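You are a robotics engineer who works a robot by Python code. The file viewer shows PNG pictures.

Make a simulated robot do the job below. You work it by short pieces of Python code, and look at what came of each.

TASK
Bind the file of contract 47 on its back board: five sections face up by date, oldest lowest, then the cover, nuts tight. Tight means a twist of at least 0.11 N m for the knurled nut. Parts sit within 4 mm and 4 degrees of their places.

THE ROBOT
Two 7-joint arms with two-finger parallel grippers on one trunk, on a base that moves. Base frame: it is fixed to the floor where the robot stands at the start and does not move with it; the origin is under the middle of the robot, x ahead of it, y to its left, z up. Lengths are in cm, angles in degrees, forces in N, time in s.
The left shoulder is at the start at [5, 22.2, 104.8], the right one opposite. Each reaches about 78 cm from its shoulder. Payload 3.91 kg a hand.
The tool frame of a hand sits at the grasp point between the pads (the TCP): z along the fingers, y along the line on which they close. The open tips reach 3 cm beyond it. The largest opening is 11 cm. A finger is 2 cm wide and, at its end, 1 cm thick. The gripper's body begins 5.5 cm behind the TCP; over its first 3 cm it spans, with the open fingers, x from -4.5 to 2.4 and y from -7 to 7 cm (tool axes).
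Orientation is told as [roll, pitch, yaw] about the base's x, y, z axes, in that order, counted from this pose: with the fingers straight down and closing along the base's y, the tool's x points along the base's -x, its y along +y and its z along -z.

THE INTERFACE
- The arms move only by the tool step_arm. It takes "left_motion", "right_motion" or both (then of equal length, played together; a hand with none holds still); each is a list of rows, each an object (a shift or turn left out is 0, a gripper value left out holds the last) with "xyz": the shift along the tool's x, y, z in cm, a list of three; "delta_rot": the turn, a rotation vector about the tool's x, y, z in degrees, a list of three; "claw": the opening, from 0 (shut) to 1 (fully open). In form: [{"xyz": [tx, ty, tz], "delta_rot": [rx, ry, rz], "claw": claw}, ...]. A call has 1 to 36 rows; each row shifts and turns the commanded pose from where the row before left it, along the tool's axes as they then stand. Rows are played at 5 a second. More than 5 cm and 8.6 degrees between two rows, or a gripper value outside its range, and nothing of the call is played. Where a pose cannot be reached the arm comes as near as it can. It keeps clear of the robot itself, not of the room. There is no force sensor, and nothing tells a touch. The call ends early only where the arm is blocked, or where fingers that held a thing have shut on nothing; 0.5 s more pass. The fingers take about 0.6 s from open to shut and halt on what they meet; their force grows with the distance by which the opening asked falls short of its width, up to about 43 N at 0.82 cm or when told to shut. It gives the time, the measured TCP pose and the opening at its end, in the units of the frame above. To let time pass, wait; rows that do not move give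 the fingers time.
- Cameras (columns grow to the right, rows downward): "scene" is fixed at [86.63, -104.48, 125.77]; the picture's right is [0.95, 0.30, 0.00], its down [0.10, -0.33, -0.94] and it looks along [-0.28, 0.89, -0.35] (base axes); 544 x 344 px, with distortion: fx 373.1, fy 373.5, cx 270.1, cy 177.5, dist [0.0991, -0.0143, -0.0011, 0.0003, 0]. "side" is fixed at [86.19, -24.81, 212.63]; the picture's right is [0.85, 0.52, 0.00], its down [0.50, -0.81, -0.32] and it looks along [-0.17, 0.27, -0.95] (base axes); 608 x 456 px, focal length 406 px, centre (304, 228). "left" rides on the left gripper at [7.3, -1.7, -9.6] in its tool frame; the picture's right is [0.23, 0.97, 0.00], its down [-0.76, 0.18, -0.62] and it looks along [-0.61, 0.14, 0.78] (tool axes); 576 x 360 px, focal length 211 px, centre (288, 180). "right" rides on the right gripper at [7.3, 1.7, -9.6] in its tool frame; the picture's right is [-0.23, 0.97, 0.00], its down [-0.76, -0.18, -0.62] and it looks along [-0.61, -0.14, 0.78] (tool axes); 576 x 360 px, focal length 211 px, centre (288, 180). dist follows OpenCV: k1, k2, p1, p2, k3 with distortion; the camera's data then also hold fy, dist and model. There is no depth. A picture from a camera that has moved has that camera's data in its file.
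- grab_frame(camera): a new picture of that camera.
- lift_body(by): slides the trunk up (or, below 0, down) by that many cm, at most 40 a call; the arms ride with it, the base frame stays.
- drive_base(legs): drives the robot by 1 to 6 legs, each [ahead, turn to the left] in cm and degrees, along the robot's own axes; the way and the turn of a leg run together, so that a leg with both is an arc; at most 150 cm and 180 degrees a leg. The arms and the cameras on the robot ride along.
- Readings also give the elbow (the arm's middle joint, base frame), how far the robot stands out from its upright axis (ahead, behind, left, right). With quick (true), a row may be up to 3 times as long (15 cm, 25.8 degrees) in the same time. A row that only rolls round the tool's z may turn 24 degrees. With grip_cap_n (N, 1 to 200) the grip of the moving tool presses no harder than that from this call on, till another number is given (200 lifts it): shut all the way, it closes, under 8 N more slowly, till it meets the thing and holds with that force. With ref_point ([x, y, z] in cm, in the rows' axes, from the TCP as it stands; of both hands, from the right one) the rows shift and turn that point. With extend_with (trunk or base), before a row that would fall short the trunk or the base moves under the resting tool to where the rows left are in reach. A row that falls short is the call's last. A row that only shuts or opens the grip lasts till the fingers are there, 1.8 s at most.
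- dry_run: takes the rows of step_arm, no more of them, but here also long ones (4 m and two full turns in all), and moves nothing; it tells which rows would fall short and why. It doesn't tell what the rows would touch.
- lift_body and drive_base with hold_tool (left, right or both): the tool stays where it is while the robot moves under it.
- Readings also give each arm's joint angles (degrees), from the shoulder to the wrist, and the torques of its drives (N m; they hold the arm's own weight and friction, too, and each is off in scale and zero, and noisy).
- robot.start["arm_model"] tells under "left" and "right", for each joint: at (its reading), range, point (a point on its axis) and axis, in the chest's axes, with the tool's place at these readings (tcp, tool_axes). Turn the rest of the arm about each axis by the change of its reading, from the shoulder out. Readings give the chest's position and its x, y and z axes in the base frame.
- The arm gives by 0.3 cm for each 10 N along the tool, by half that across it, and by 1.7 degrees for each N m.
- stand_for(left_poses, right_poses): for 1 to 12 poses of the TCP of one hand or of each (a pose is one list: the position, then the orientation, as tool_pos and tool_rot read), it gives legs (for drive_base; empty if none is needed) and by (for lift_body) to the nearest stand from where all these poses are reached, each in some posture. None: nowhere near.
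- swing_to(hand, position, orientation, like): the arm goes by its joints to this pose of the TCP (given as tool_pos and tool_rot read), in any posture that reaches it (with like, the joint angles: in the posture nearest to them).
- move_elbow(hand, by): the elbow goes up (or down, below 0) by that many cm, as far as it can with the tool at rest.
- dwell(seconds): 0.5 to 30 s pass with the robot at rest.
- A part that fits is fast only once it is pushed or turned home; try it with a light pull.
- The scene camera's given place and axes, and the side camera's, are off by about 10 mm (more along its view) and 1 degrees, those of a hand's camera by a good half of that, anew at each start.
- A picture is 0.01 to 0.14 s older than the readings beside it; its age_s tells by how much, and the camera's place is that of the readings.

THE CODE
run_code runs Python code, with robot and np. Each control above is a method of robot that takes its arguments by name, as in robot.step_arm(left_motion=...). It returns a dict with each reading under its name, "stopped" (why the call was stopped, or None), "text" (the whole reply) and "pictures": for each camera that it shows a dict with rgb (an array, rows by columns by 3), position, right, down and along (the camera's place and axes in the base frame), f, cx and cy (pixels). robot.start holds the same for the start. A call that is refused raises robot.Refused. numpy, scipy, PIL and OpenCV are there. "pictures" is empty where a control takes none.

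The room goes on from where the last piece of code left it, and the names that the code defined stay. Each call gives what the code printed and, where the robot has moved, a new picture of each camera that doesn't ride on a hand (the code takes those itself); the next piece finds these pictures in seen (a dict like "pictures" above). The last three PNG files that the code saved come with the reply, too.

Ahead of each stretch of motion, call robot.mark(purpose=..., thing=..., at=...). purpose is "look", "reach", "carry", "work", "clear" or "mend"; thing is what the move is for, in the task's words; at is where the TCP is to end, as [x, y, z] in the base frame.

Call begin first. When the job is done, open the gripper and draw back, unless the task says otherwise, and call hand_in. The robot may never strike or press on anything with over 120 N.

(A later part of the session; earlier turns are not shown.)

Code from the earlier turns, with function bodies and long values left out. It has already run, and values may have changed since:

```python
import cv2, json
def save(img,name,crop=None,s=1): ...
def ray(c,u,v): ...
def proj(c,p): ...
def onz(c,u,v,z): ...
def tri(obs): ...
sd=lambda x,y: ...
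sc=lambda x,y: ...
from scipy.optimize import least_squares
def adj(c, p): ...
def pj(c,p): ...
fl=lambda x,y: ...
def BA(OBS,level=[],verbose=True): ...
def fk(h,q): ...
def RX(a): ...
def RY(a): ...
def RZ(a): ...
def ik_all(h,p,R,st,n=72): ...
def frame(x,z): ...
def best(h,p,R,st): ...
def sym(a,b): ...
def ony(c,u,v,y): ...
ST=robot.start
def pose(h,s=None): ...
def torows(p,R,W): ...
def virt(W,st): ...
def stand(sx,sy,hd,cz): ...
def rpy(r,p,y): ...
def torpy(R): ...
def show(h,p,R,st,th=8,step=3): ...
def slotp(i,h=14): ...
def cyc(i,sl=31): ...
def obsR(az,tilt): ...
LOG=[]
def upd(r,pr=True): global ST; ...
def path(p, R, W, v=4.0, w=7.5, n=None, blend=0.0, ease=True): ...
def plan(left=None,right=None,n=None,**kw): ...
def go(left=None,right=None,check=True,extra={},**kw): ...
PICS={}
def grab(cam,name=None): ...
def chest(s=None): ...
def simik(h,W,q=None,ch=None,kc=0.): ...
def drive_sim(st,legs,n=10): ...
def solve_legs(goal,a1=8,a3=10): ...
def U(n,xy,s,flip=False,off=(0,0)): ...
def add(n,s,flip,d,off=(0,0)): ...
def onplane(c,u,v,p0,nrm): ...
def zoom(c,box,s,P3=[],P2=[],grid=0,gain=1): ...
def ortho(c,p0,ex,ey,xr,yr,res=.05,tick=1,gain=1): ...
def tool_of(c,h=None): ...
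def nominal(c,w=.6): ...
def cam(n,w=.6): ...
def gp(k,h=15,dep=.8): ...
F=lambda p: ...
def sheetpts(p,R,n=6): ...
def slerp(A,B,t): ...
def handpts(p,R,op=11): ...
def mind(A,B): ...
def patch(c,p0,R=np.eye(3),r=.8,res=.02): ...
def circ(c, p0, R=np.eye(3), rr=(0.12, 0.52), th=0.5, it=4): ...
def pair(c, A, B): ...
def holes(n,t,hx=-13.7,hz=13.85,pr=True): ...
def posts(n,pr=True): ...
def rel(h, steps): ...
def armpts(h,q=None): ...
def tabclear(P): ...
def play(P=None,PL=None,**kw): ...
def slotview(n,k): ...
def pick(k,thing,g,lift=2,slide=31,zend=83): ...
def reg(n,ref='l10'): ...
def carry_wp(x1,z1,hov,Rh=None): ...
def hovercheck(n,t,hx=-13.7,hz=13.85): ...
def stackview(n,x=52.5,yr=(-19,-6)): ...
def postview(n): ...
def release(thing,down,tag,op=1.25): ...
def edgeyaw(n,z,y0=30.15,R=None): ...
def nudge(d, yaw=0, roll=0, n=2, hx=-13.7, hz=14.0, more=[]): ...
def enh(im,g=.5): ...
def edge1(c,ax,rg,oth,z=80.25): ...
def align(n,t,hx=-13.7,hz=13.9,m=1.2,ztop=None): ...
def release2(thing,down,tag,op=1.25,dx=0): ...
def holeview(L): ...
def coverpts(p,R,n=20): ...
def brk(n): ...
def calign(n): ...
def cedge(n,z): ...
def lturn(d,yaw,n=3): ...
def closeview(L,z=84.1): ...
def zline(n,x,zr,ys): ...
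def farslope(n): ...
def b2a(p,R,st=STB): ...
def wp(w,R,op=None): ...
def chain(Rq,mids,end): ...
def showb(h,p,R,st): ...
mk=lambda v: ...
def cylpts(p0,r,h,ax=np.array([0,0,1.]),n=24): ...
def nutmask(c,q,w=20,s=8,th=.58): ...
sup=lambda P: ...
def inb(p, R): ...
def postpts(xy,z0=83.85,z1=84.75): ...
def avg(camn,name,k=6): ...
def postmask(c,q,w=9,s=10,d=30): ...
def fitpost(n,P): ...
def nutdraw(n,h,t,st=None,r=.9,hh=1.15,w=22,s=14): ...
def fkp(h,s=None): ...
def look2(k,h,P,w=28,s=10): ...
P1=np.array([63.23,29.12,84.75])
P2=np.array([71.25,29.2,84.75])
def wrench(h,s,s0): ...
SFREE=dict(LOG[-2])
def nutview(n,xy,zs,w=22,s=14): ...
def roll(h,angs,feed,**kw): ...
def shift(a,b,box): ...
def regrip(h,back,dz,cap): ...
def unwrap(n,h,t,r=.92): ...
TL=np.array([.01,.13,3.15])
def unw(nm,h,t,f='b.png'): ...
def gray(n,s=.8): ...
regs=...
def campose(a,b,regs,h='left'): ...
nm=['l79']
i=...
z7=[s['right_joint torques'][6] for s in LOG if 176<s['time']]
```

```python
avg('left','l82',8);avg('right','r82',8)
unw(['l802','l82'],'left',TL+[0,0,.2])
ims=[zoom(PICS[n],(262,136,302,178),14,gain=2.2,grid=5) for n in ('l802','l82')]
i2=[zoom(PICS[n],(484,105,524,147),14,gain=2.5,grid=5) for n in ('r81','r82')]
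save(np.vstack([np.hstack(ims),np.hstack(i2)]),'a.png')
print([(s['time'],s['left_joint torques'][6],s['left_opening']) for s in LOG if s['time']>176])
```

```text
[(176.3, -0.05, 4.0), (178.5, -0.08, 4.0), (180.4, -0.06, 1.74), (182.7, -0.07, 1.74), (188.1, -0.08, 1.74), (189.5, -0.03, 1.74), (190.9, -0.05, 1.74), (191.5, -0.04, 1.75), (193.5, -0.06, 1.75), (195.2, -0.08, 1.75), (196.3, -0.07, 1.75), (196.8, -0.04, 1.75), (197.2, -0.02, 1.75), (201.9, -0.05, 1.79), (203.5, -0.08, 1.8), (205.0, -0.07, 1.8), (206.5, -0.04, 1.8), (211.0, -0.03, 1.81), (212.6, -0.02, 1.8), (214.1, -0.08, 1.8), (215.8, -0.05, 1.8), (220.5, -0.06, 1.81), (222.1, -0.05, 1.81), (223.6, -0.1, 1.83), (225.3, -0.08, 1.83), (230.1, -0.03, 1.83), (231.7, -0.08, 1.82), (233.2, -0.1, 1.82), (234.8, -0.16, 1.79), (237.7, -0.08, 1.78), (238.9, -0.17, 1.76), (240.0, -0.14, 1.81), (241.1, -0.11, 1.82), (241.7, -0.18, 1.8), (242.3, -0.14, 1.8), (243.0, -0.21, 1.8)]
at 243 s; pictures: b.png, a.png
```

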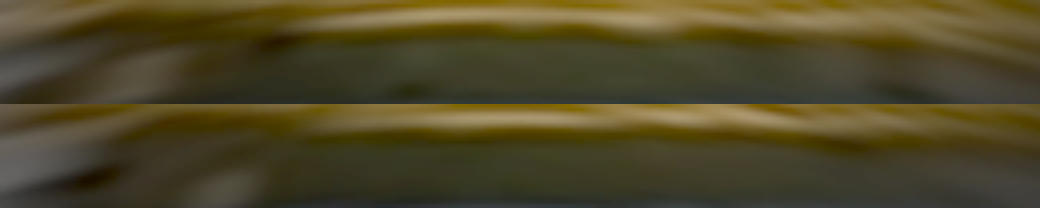

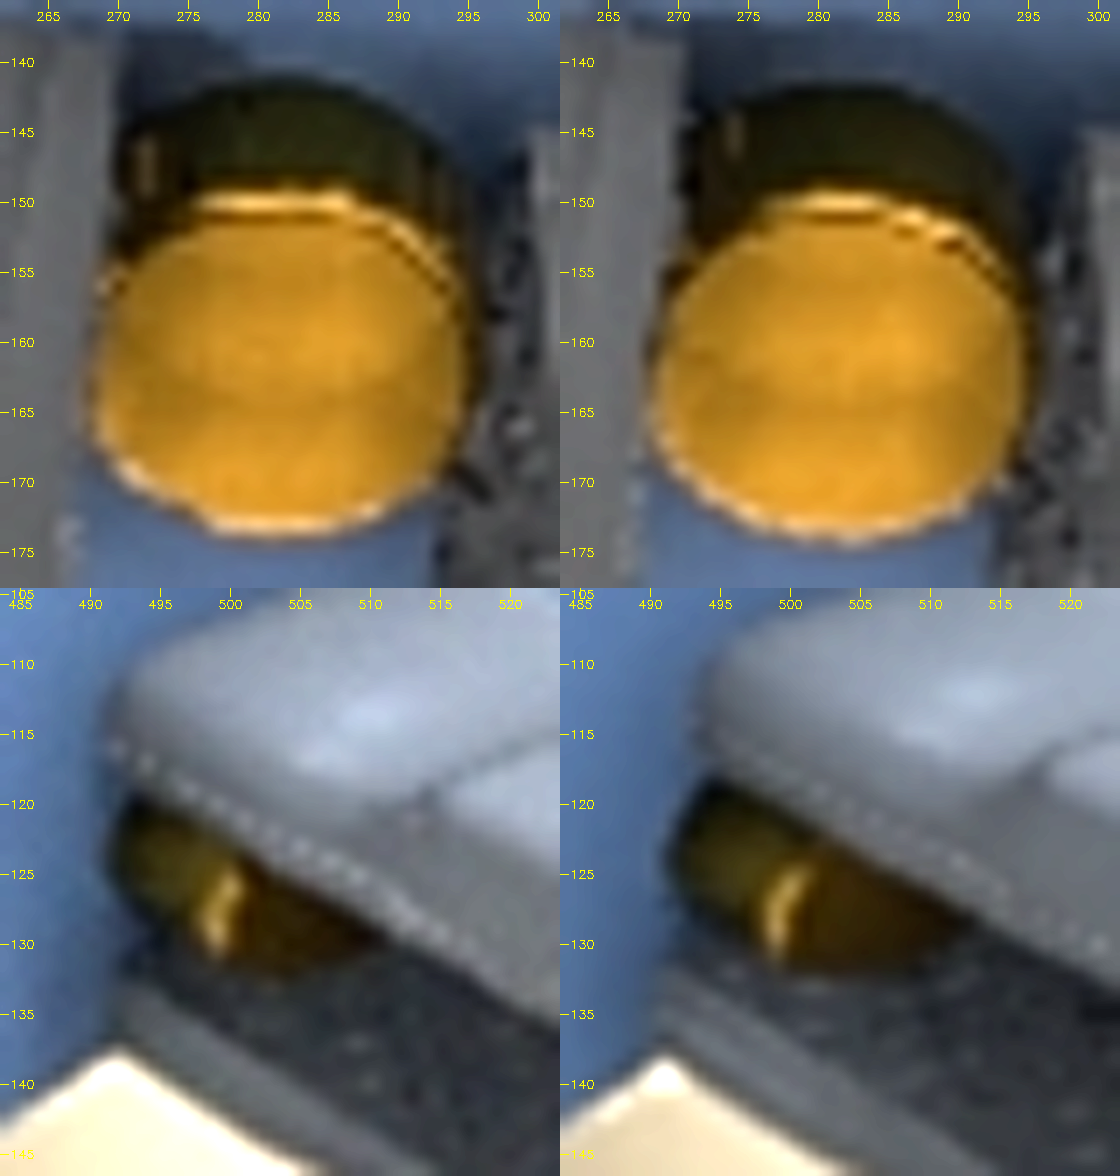

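```python
r=regrip('left',70,.06,200);avg('left','l83',3);avg('right','r83',3);nm=['l83'];print(ST['left_joint torques'])
r=roll('left',[8,16,16],.0);avg('left','l84',3);avg('right','r84',3);nm.append('l84')
print('>>',ST['left_joint torques'],wrench('left',ST,SFREE),fkp('left'))
unw(nm,'left',TL+[0,0,.15])
ims=[zoom(PICS[n],(262,136,302,178),14,gain=2.2,grid=5) for n in ('l83','l84')]
i2=[zoom(PICS[n],(484,105,524,147),14,gain=2,grid=5) for n in ('r83','r84')]
save(np.vstack([np.hstack(ims),np.hstack(i2)]),'a.png')
```

```text
t 245.7 stopped None base [25.78, 4.54, 37.7] chest 117.13 {"left joints allow a turn about the tool's z of": [70.0, -270.0]}
  left [63.38, 29.14, 87.0] [-0.1, 0.0, 47.8] 1.76 q [84.8, 3.8, -104.6, 75.6, -91.4, 74.3, -97.6] el [39.46, 42.74, 113.9]
  right [76.99, 10.15, 95.5] [-0.2, -0.5, 54.9] 1.78 q [70.6, 56.1, -69.8, 103.8, -99.8, 96.1, -151.7] el [71.79, -17.98, 111.74]
[14.22, -0.23, 5.21, 0.8, 0.4, 0.28, -0.12]
t 246.7 stopped None base [25.78, 4.54, 37.7] chest 117.13 {"left joints allow a turn about the tool's z of": [30.0, -310.0]}
  left [63.17, 29.0, 86.92] [-0.1, 0.0, 7.8] 1.75 q [84.9, 4.0, -104.7, 76.1, -91.4, 74.2, -137.3] el [39.46, 43.08, 113.9]
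  right [76.96, 10.15, 95.52] [-0.2, -0.5, 54.9] 1.78 q [70.6, 56.1, -69.8, 103.8, -99.8, 96.1, -151.7] el [71.79, -17.98, 111.74]
>> [14.07, -0.61, 5.89, -0.08, -0.11, -0.28, -0.23] [-0.839  0.367  0.083] [63.1   29.013 87.082]
at 247 s; pictures: scene, side, b.png, a.png
```

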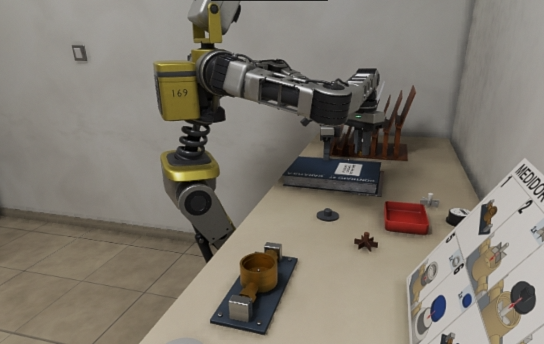

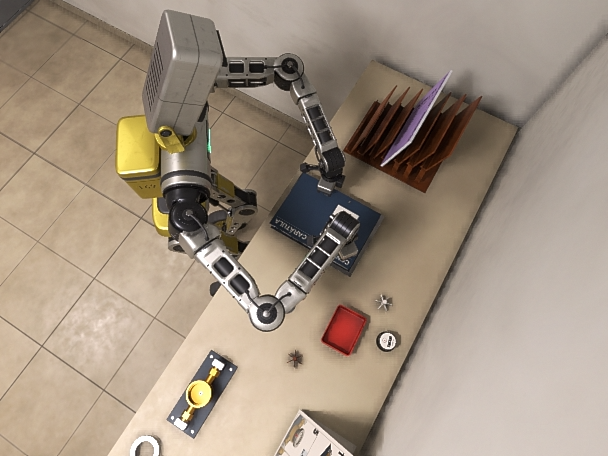

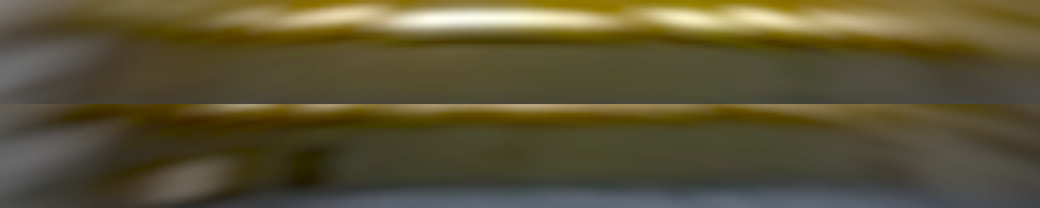

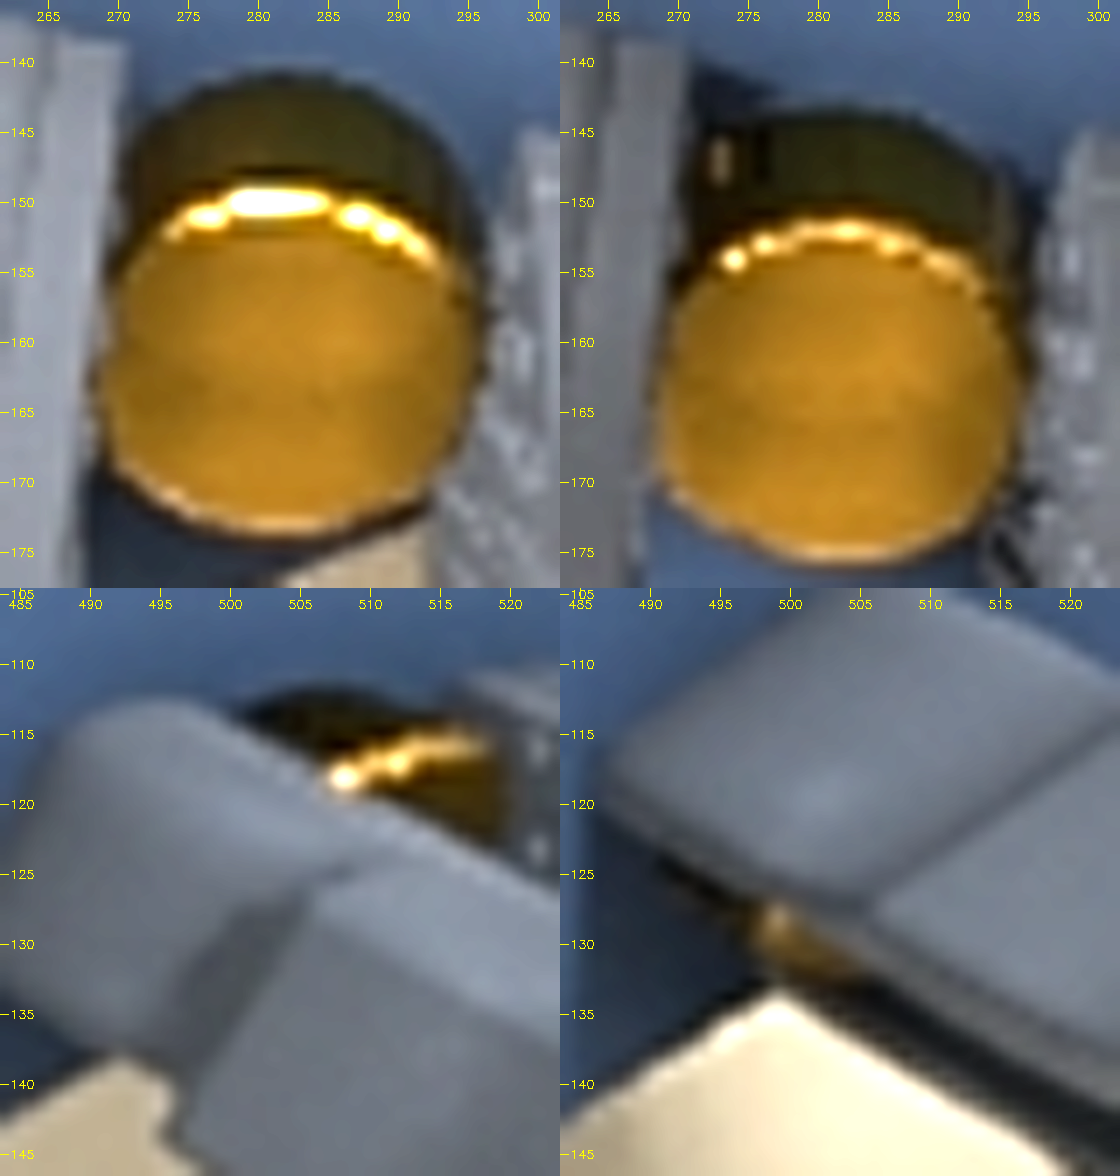

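```python
robot.mark(purpose='clear',thing='first knurled nut',at=[48.0,30.0,96.0])
r=upd(robot.step_arm(left_motion=[{'claw':3.6/11},{'xyz':[0,0,-1]},{'xyz':[0,0,-2]}]))
robot.mark(purpose='carry',thing='second knurled nut',at=F(np.r_[P2[:2],87.4]))
RR=rpy(0,0,69);pl,Rl=pose('left')
go(left=[(np.array([48,30,96.]),rpy(0,0,45))],right=[(np.r_[P2[:2]+[.6,-2],93],RR),(np.r_[P2[:2]+[.1,.1],90.5],RR)],v=3,blend=1.)
avg('left','l85',3);avg('right','r85',3)
save(np.vstack([PICS['l85']['rgb'],PICS['r85']['rgb']]),'b.png',None,2)
for n in ('l85','r85'): print(n,fitpost(n,P2))
TR=np.array([.17,.08,3.2])
save(np.hstack([nutdraw('r85','right',TR,r=.93,hh=1.18),nutdraw('l85','right',TR,r=.93,hh=1.18)]),'a.png')
p,R=pose('right');print('nut',p+R@TR,fkp('right'));SFREER=dict(ST);print(ST['right_joint torques'])
```

```text
t 248.0 stopped None base [25.78, 4.54, 37.7] chest 117.12 {"left joints allow a turn about the tool's z of": [30.0, -310.0]}
  left [63.16, 29.02, 89.84] [-0.1, 0.0, 7.8] 3.66 q [87.7, 4.9, -102.7, 78.1, -89.5, 76.8, -136.8] el [39.2, 43.61, 115.13]
  right [76.99, 10.15, 95.5] [-0.2, -0.5, 54.9] 1.78 q [70.6, 56.1, -69.8, 103.8, -99.8, 96.1, -151.7] el [71.79, -17.98, 111.74]
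rows 10
t 251.1 stopped None base [25.78, 4.54, 37.7] chest 117.28 {"left joints allow a turn about the tool's z of": [90.0, -250.0], "right joints allow a turn about the tool's z of": [350.0, -10.0]}
  left [48.07, 30.0, 96.2] [-0.1, 0.0, 45.2] 3.66 q [97.5, 29.1, -101.8, 120.6, -88.5, 79.6, -82.3] el [29.19, 51.44, 120.24]
  right [71.58, 29.09, 90.58] [0.2, -0.1, 68.9] 1.78 q [72.7, 19.7, -77.3, 74.9, -107.4, 91.9, -157.8] el [70.02, 0.32, 109.03]
l85 (array([71.063, 29.069,  0.125]), np.float64(0.24800947563661008))
r85 (array([71.283, 29.008,  0.189]), np.float64(0.275150049988438))
nut [71.436 28.969 87.38 ] [71.345 29.233 90.591]
[14.32, 0.04, 5.61, 1.48, 0.02, 0.01, -0.03]
at 251 s; pictures: scene, side, b.png, a.png
```

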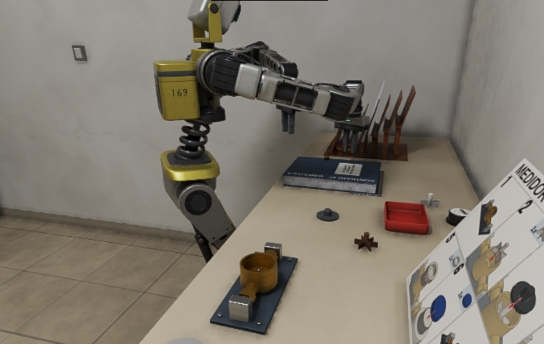

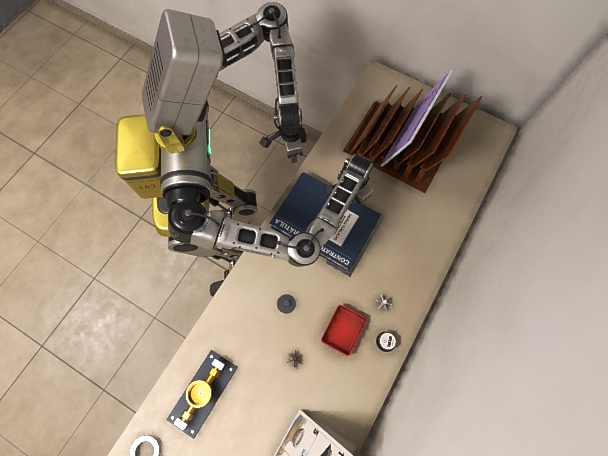

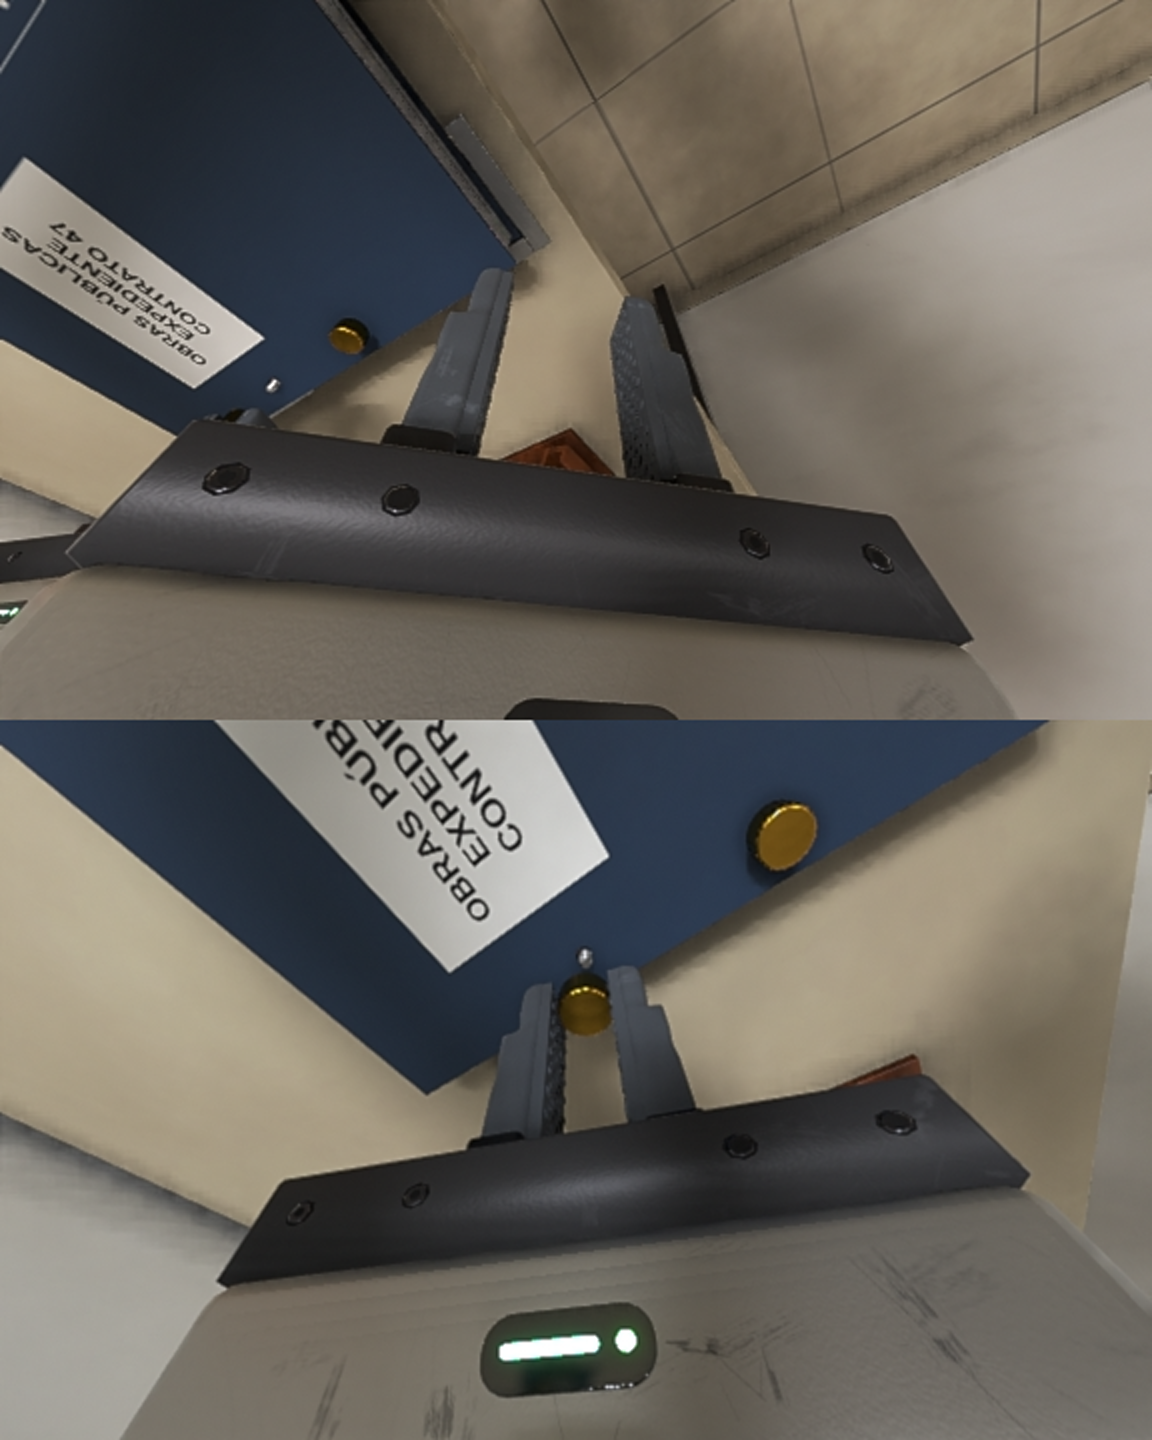

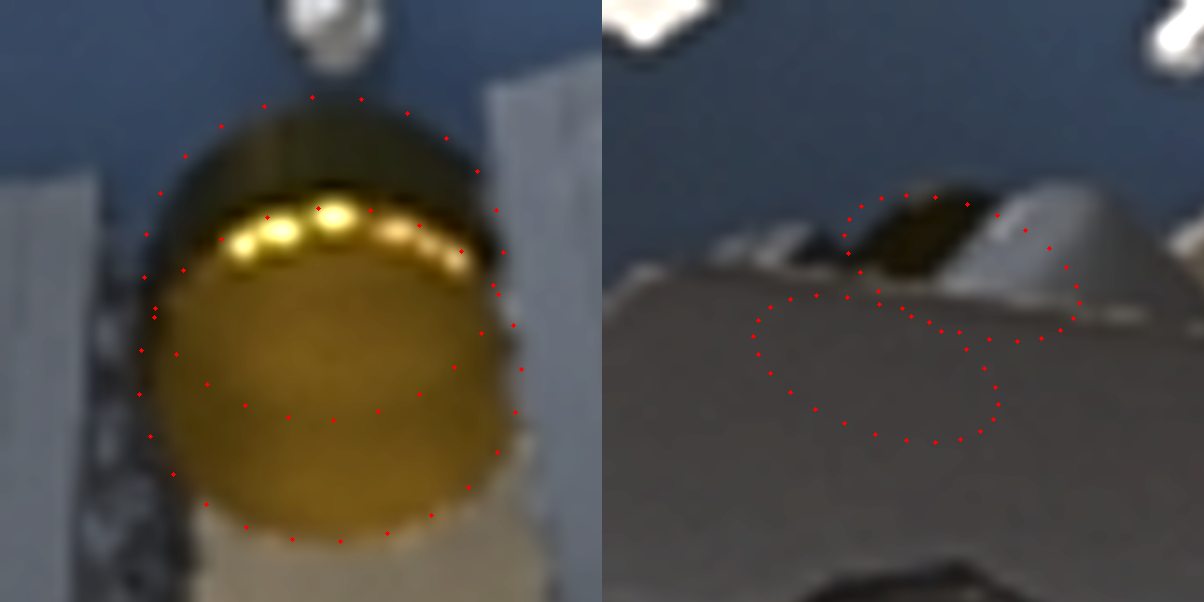

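```python
c=cam('r85',1);ims=[]
b=np.array([71.283-8,29.008-.05,83.82]);q=pj(c,b+[0,0,.6]);ims.append(zoom(c,(q[0]-24,q[1]-24,q[0]+24,q[1]+24),12,P3=list(cylpts(b,.93,1.18)),gain=1.7)[:560,:560])
q=pj(c,[71.283,29.008,84.3]);ims.append(zoom(c,(q[0]-12,q[1]-12,q[0]+12,q[1]+12),24,P3=list(postpts([71.283,29.008])))[:560,:560])
save(np.hstack(ims),'b.png')
d=np.array([-.15,.04,0])
r=upd(robot.step_arm(right_motion=rel('right',[(d+[0,0,-.8],),(d+[0,0,-1.7],),(d+[0,0,-2.3],),(d+[0,0,-2.7],),(d+[0,0,-3.0],)])))
look2(86,'right',P2);print('force on hand',wrench('right',ST,SFREER))
regsR=[((150,5,300,125),83.82),((420,5,520,60),83.82),((60,60,200,180),83.82)]
print(campose('r85','r86',regsR,'right'),pose('right',SFREER)[0])
```

```text
t 252.2 stopped None base [25.78, 4.54, 37.7] chest 117.2 {"right joints allow a turn about the tool's z of": [350.0, -10.0]}
  left [48.03, 29.97, 96.24] [-0.1, -0.1, 45.2] 3.66 q [97.5, 29.1, -101.8, 120.6, -88.5, 79.6, -82.3] el [29.19, 51.44, 120.24]
  right [71.29, 29.22, 88.06] [0.1, -0.2, 68.9] 1.78 q [70.5, 19.0, -78.6, 73.3, -109.0, 89.0, -158.3] el [69.74, 0.3, 108.06]
tau [10.86, -1.03, 3.35, 0.59, -0.07, -0.4, -0.08] fk [71.263 29.208 87.947]
force on hand [-0.168 -2.154  9.044]
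(array([71.4  , 29.171, 88.071]), array([ 0.17,  0.16, -0.09]), np.float64(0.148)) [71.58 29.09 90.58]
at 252 s; pictures: scene, side, b.png, a.png
```

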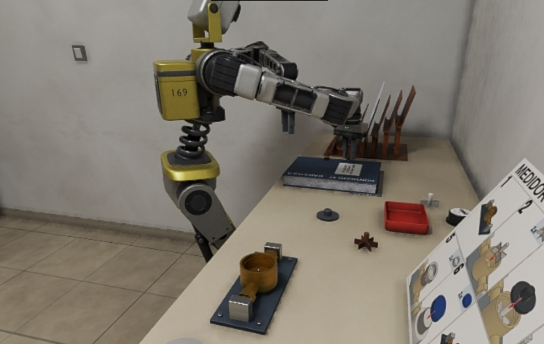

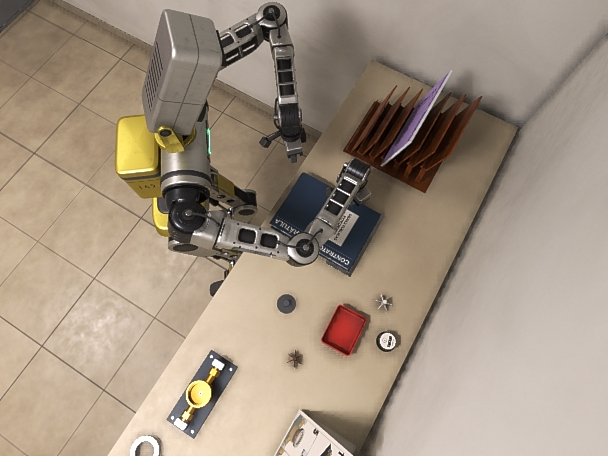

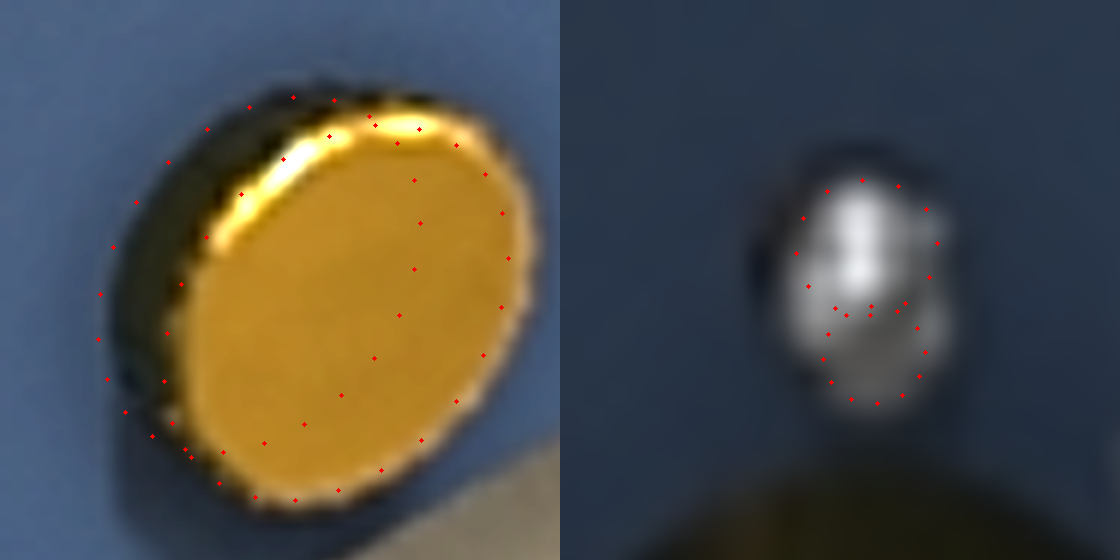

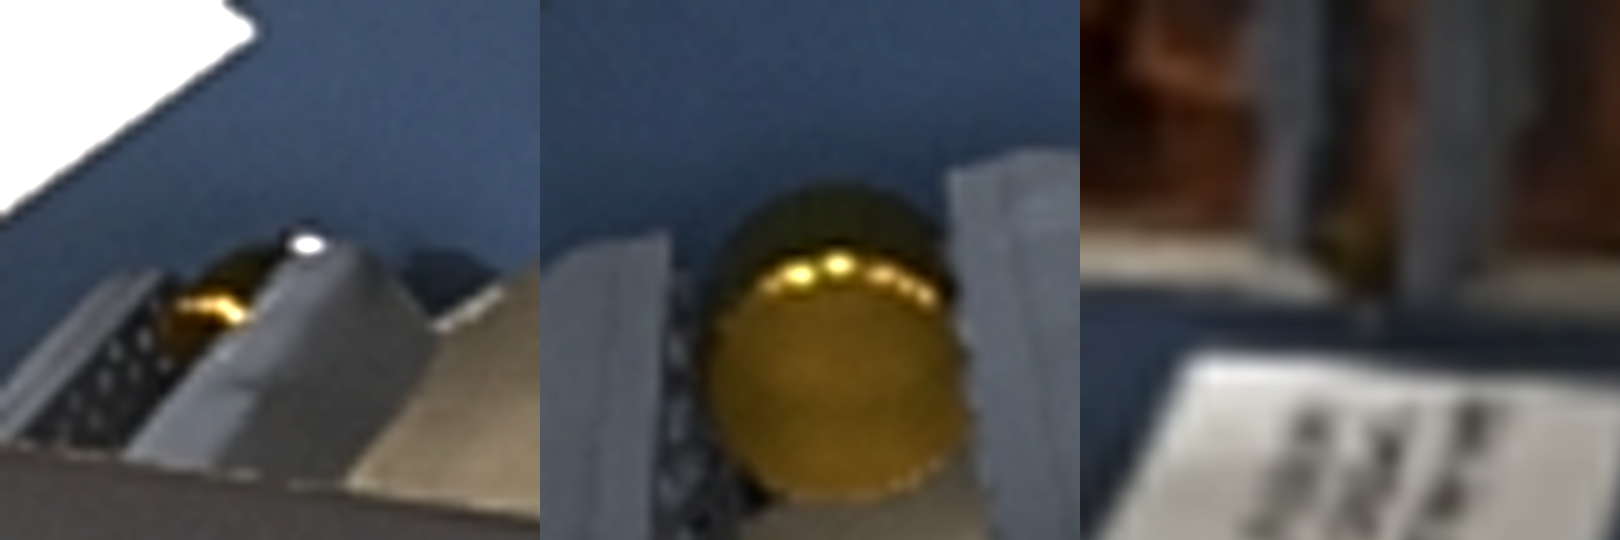

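```python
avg('left','l86a',8);avg('right','r86a',8);avg('scene','sc86a',12)
# height of the right camera from nut 1 and post 2 (8.00 cm apart)
c=cam('r85',1)
def disc(c,q,w=22,s=8):
    x0,y0=int(q[0])-w,int(q[1])-w;im=cv2.resize(c['rgb'][y0:y0+2*w,x0:x0+2*w].astype(np.float32),None,fx=s,fy=s,interpolation=cv2.INTER_CUBIC)
    B=im[...,2];m=(B<(np.median(B[:3*s])+np.median(B[w*s-20:w*s+20,w*s-20:w*s+20]))/2).astype(np.uint8);m=cv2.morphologyEx(m,cv2.MORPH_CLOSE,np.ones((25,25)))
    C=max(cv2.findContours(m,cv2.RETR_EXTERNAL,cv2.CHAIN_APPROX_NONE)[0],key=len)[:,0];return (C+.5)/s-.5+[x0,y0]
for n in ('r85','r86a'):
    c=cam(n,1);E=disc(c,pj(c,[63.2,29,84.4]),w=26)
    s=least_squares(lambda v:sup(pj(c,cylpts([v[0],v[1],83.82],v[2],1.15,n=72)))-sup(E),[63.2,29,1]);print(n,'nut1',s.x,np.std(s.fun))
c=cam('l86a',1);ims=[];q=pj(c,[71.06,29.07,85])
for dy in (-.12,0,.12):
    ims.append(zoom(c,(q[0]-22,q[1]-16,q[0]+14,q[1]+20),14,P3=list(cylpts([71.063,29.069+dy,84.75],.93,1.15))+list(postpts([71.063,29.069])),gain=2)[:490,:490])
i2=[]
for n in ('l85','l86a'):
    c=cam(n,1);i2.append(zoom(c,(q[0]-22,q[1]-16,q[0]+14,q[1]+20),14,P3=list(postpts([71.063,29.069])) if n=='l85' else [],gain=2)[:490,:490])
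c=cam('sc86a');q=pj(c,[71.2,29.1,85]);i2.append(zoom(c,(q[0]-10,q[1]-10,q[0]+10,q[1]+10),26,gain=2.4)[:490,:490])
save(np.vstack([np.hstack(ims),np.hstack(i2)]),'a.png');print(shift('l85','l86a',(60,120,200,190)))
```

```text
r85 nut1 [63.321 29.2    1.179] 1.7578040955123304
r86a nut1 [63.175 29.223  1.159] 1.6126935424618325
(array([ 0.36, -0.11], dtype=float32), 0.998)
at 252 s; pictures: a.png
```

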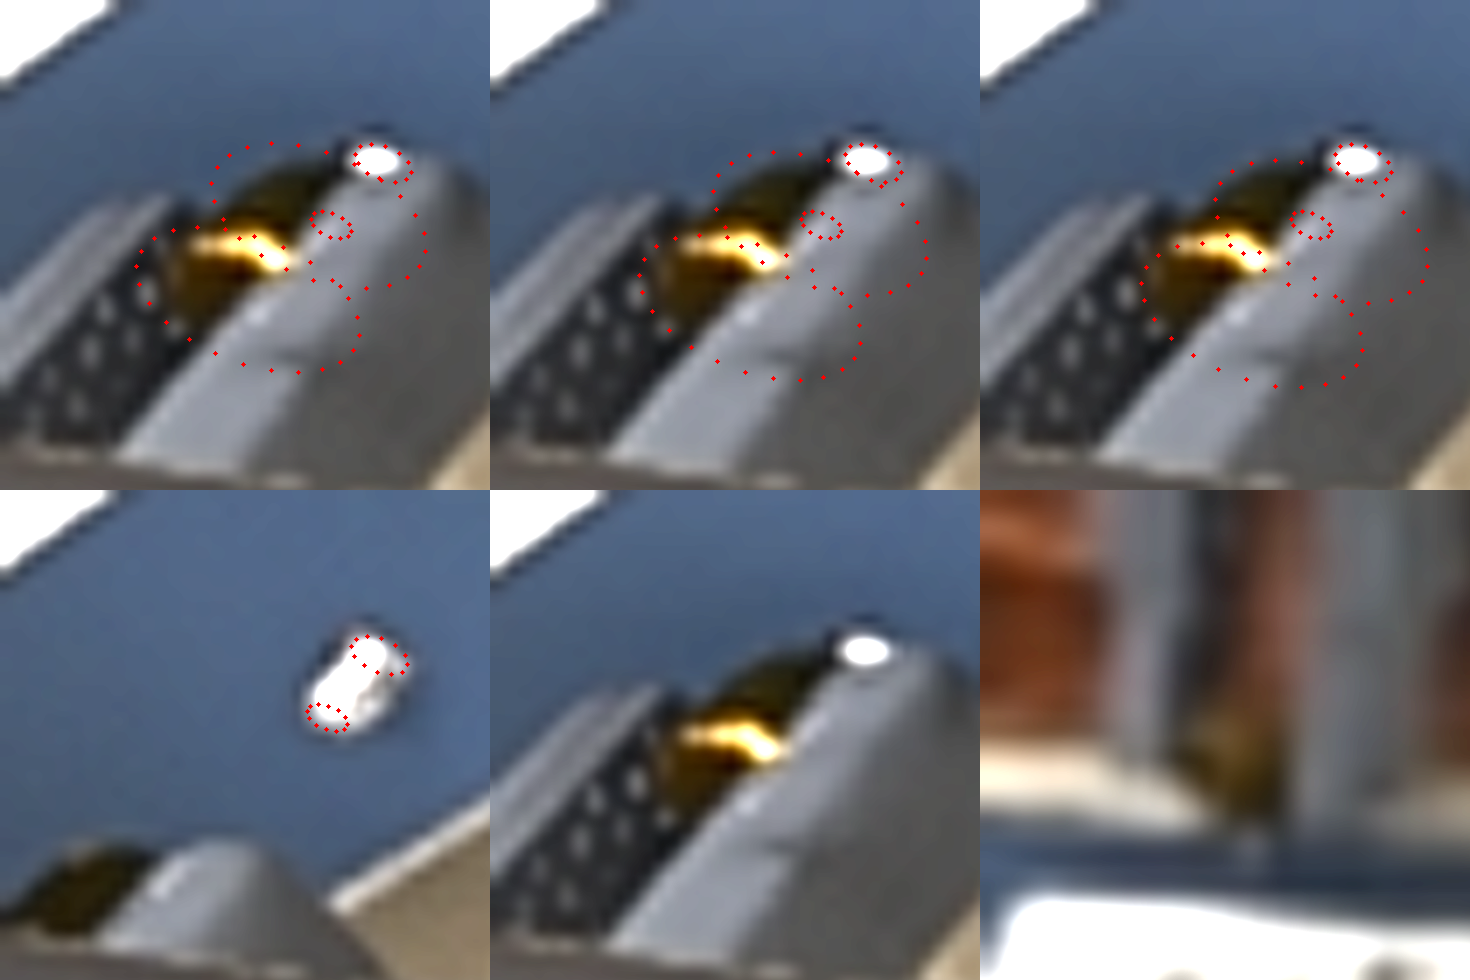

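```python
robot.mark(purpose='mend',thing='second knurled nut',at=[71.3,29.0,87.5])
d=np.array([.03,-.2,0])
r=upd(robot.step_arm(right_motion=rel('right',[([0,0,.5],),(d+[0,0,.55],),(d+[0,0,.35],),(d+[0,0,.1],)])))
look2(87,'right',P2);print('force on hand',wrench('right',ST,SFREER))
print(campose('r85','r87',regsR,'right'))
```

```text
t 253.4 stopped None base [25.78, 4.54, 37.7] chest 117.24 {"right joints allow a turn about the tool's z of": [350.0, -10.0]}
  left [48.08, 30.03, 96.19] [-0.1, 0.0, 45.2] 3.66 q [97.5, 29.1, -101.8, 120.6, -88.5, 79.6, -82.3] el [29.19, 51.44, 120.24]
  right [71.39, 29.09, 87.61] [0.2, -0.1, 68.9] 1.78 q [70.2, 19.4, -78.9, 73.7, -109.1, 88.6, -158.2] el [69.9, 0.4, 107.83]
tau [14.38, -0.32, 5.02, 1.66, -0.02, 0.28, 0.02] fk [71.32  29.064 87.579]
force on hand [ 0.209  1.032 -0.027]
(array([71.427, 29.023, 87.619]), array([ 0.14,  0.14, -0.08]), np.float64(0.155))
at 253 s; pictures: scene, side, a.png
```

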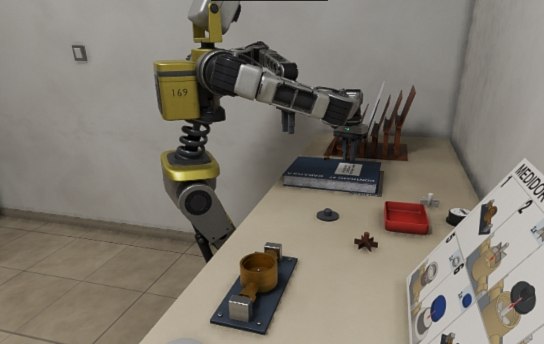

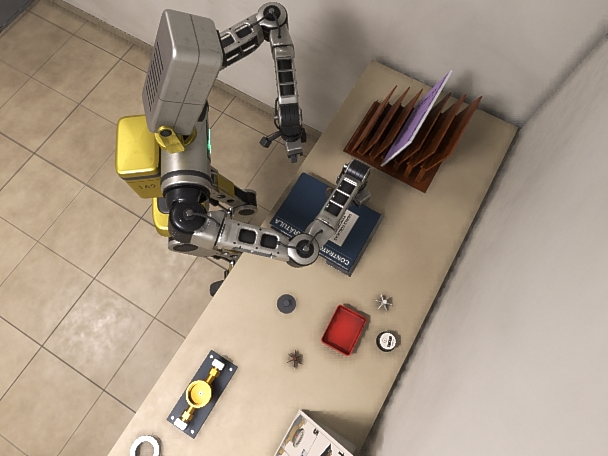

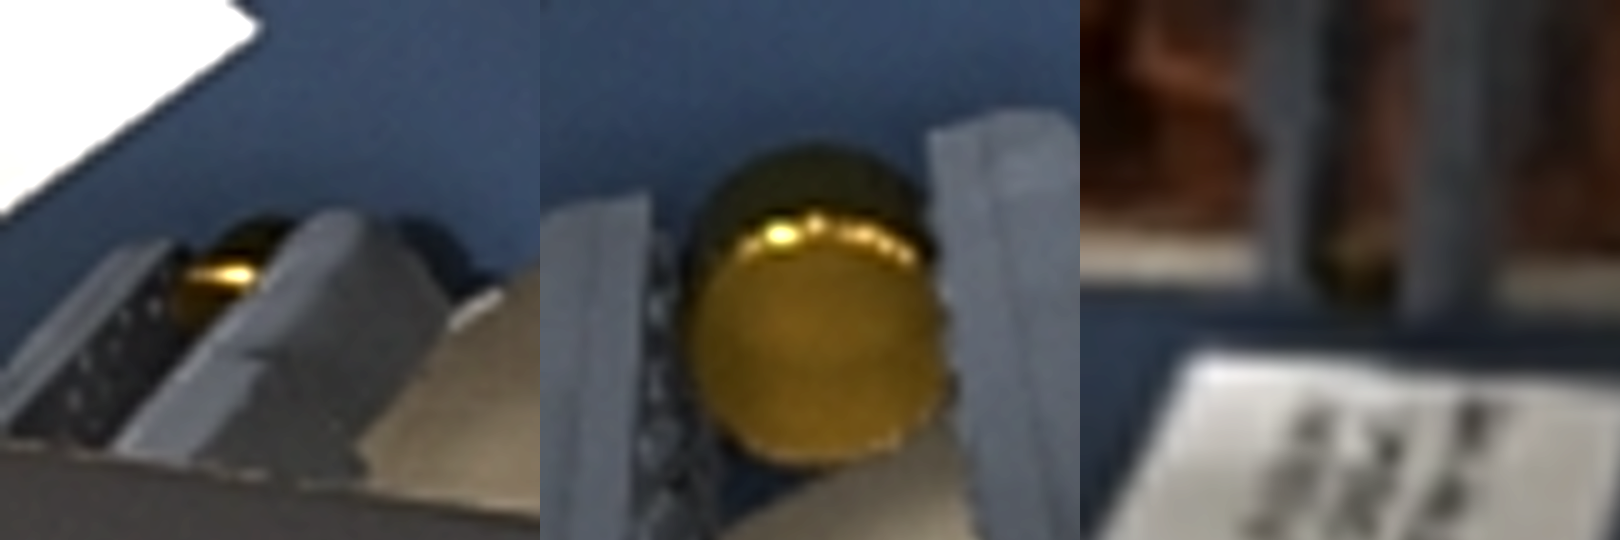

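```python
cs,cd=cam('sc56'),cam('sd56')
a=tri([(cs,727/2,281/2),(cd,766/2,330/2)]);b=tri([(cs,769/2,164/2),(cd,826/2,272/2)]);print('purple near corners',a,b)
assert min(a[0][1],b[0][1])>43
robot.mark(purpose='work',thing='second knurled nut',at=[71.3,29.1,87.1])
def stroke(h,tot,feed,pre=[],**kw):
    n=int(np.ceil((tot-22)/22));angs=[11]+[(tot-22)/n]*n+[11]
    rows=pre+[{'xyz':[0,0,feed*a/tot],'delta_rot':[0,0,a]} for a in angs]
    t=robot.dry_run(**{h+'_motion':rows})['text'];assert 'every row' in t,t
    return upd(robot.step_arm(**{h+'_motion':rows},**kw))
r=upd(robot.step_arm(right_motion=rel('right',[([0,.02,-.15],),([0,.03,-.28],)])));print('force',wrench('right',ST,SFREER),fkp('right'))
if wrench('right',ST,SFREER)[2]>2:
    r=stroke('right',320,.14);print('force',wrench('right',ST,SFREER))
look2(88,'right',P2)
```

```text
purple near corners (array([74.9  , 45.324, 87.762]), [0.02, 0.02]) (array([ 80.379,  45.374, 110.157]), [0.45, 0.45])
t 253.9 stopped None base [25.78, 4.54, 37.7] chest 117.26 {"right joints allow a turn about the tool's z of": [350.0, -10.0]}
  left [48.06, 29.99, 96.22] [-0.1, 0.0, 45.2] 3.66 q [97.5, 29.1, -101.8, 120.6, -88.5, 79.6, -82.3] el [29.19, 51.44, 120.24]
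  right [71.39, 29.09, 87.6] [0.2, -0.1, 68.9] 1.77 q [70.2, 19.3, -78.9, 73.5, -109.1, 88.5, -158.3] el [69.9, 0.4, 107.83]
force [-0.122 -1.214  5.555] [71.32  29.087 87.604]
t 257.6 stopped None base [25.78, 4.54, 37.7] chest 117.26 {"right joints allow a turn about the tool's z of": [30.0, -330.0]}
  left [48.03, 29.97, 96.2] [-0.1, 0.0, 45.2] 3.66 q [97.5, 29.1, -101.8, 120.7, -88.5, 79.6, -82.2] el [29.19, 51.44, 120.24]
  right [71.29, 29.01, 87.48] [-0.1, 0.0, 109.0] 1.77 q [53.8, 11.5, -50.2, 73.3, -134.4, 104.0, 152.1] el [65.32, 1.43, 100.78]
force [ 1.306 -1.362  4.626]
tau [11.7, -1.57, 3.43, 2.45, -0.01, -0.16, 0.02] fk [71.268 29.122 87.517]
at 258 s; pictures: scene, side, a.png
```

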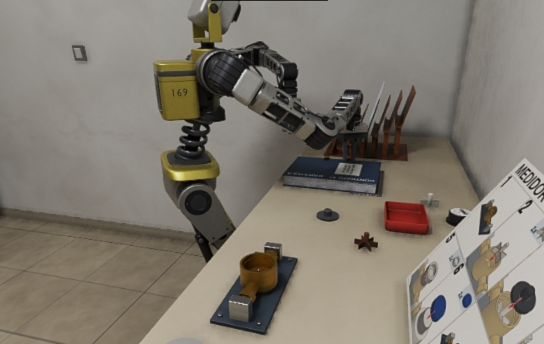

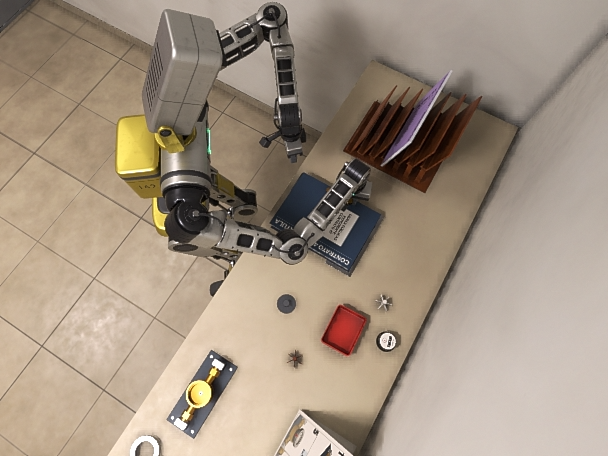

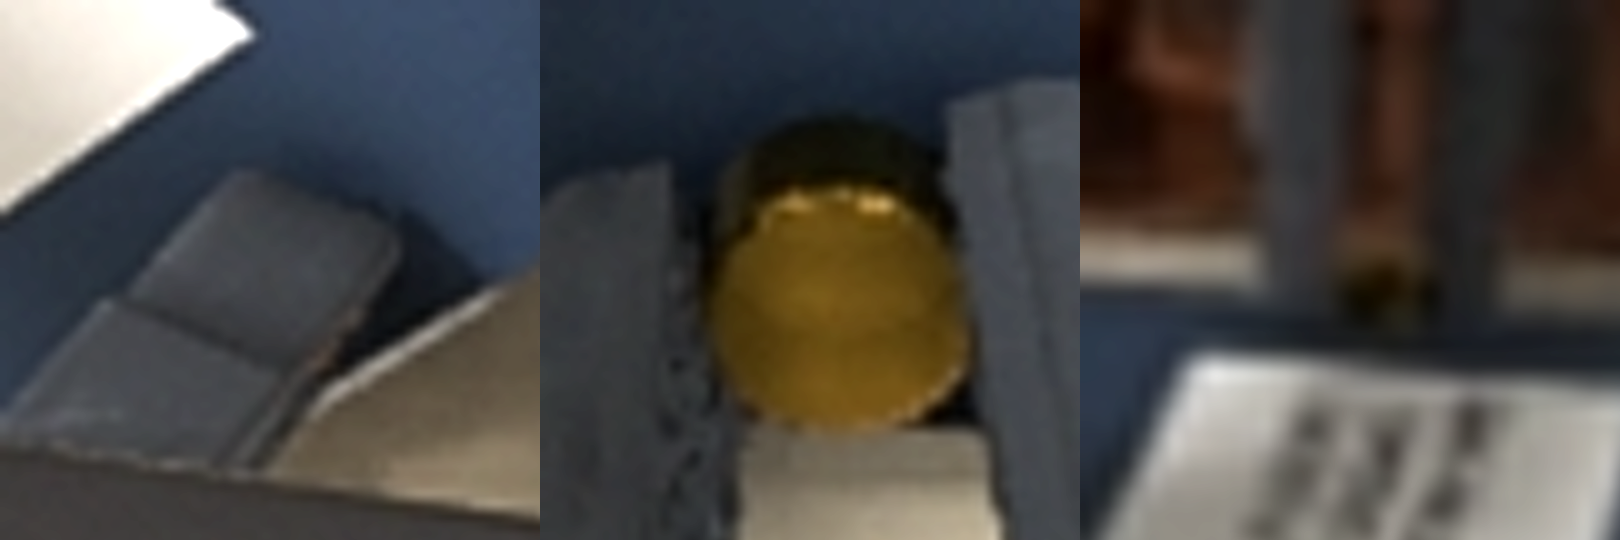

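```python
S0=dict(ST)
r=upd(robot.step_arm(right_motion=[{'xyz':[0,0,-.25]},{'xyz':[0,0,-.25]}]))
print('change of force',wrench('right',ST,S0),fkp('right'),ST['right_joint torques'])
grab('right','r89');print(shift('r88','r89',(100,10,450,130)))
```

```text
t 258.1 stopped None base [25.79, 4.55, 37.7] chest 117.25 {"right joints allow a turn about the tool's z of": [30.0, -330.0]}
  left [48.08, 30.03, 96.17] [-0.1, 0.0, 45.2] 3.66 q [97.5, 29.1, -101.8, 120.7, -88.5, 79.6, -82.2] el [29.19, 51.44, 120.24]
  right [71.29, 29.0, 87.48] [-0.2, -0.1, 108.9] 1.77 q [53.6, 11.7, -50.1, 73.8, -134.4, 104.1, 152.4] el [65.29, 1.71, 100.58]
change of force [ 2.535  4.971 -8.232] [71.263 29.082 87.477] [13.94, -0.64, 4.11, 4.05, 0.43, 0.95, 0.01]
(array([-0.25,  0.02], dtype=float32), 0.999)
at 258 s; pictures: scene, side
```

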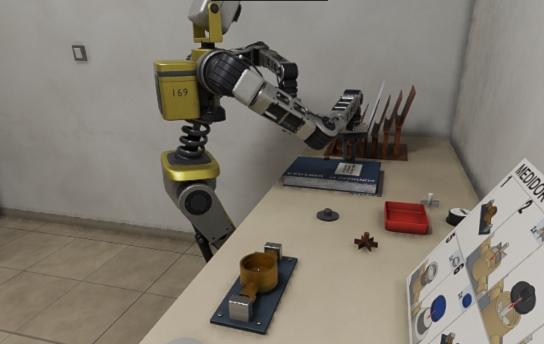

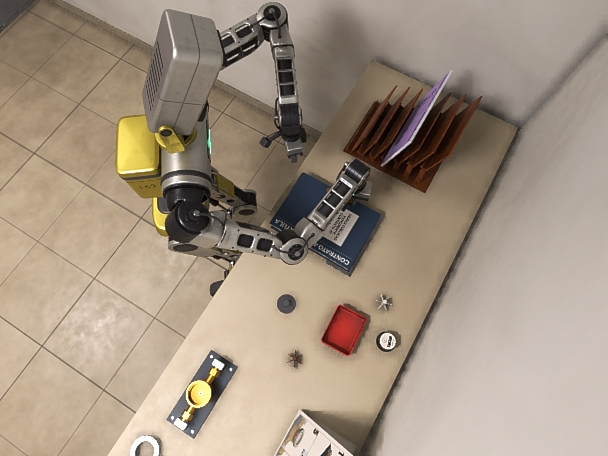

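```python
r=regrip('right',320,.27,25);S0=dict(ST);print(ST['right_joint torques'])
r=stroke('right',335,.08);print('force',wrench('right',ST,SFREER),ST['right_joint torques'],fkp('right'))
look2(90,'right',P2)
```

```text
t 262.8 stopped None base [25.78, 4.54, 37.7] chest 117.21 {"right joints allow a turn about the tool's z of": [350.0, -10.0]}
  left [48.04, 29.99, 96.2] [-0.1, 0.0, 45.2] 3.66 q [97.5, 29.2, -101.8, 120.7, -88.5, 79.6, -82.2] el [29.19, 51.44, 120.24]
  right [71.26, 28.95, 87.4] [0.1, 0.2, 69.1] 1.77 q [74.5, 19.7, -86.3, 73.2, -103.4, 84.5, -157.4] el [70.05, 0.03, 109.51]
[14.2, -0.28, 5.54, 0.89, -0.06, 0.04, -0.02]
t 267.1 stopped None base [25.78, 4.54, 37.7] chest 117.29 {"right joints allow a turn about the tool's z of": [20.0, -350.0]}
  left [48.06, 29.99, 96.19] [-0.1, 0.0, 45.2] 3.66 q [97.4, 29.1, -101.9, 120.7, -88.6, 79.5, -82.2] el [29.19, 51.44, 120.24]
  right [71.15, 28.94, 87.33] [0.0, 0.1, 94.1] 1.76 q [53.0, 11.3, -49.1, 73.4, -135.4, 104.3, 166.5] el [65.05, 1.35, 100.3]
force [ 1.259  0.24  -5.252] [16.08, -0.82, 4.83, 4.61, -0.01, 0.13, -0.02] [71.344 28.996 87.319]
tau [16.08, -0.82, 4.83, 4.61, -0.01, 0.13, -0.02] fk [71.344 28.996 87.319]
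at 267 s; pictures: scene, side, a.png
```

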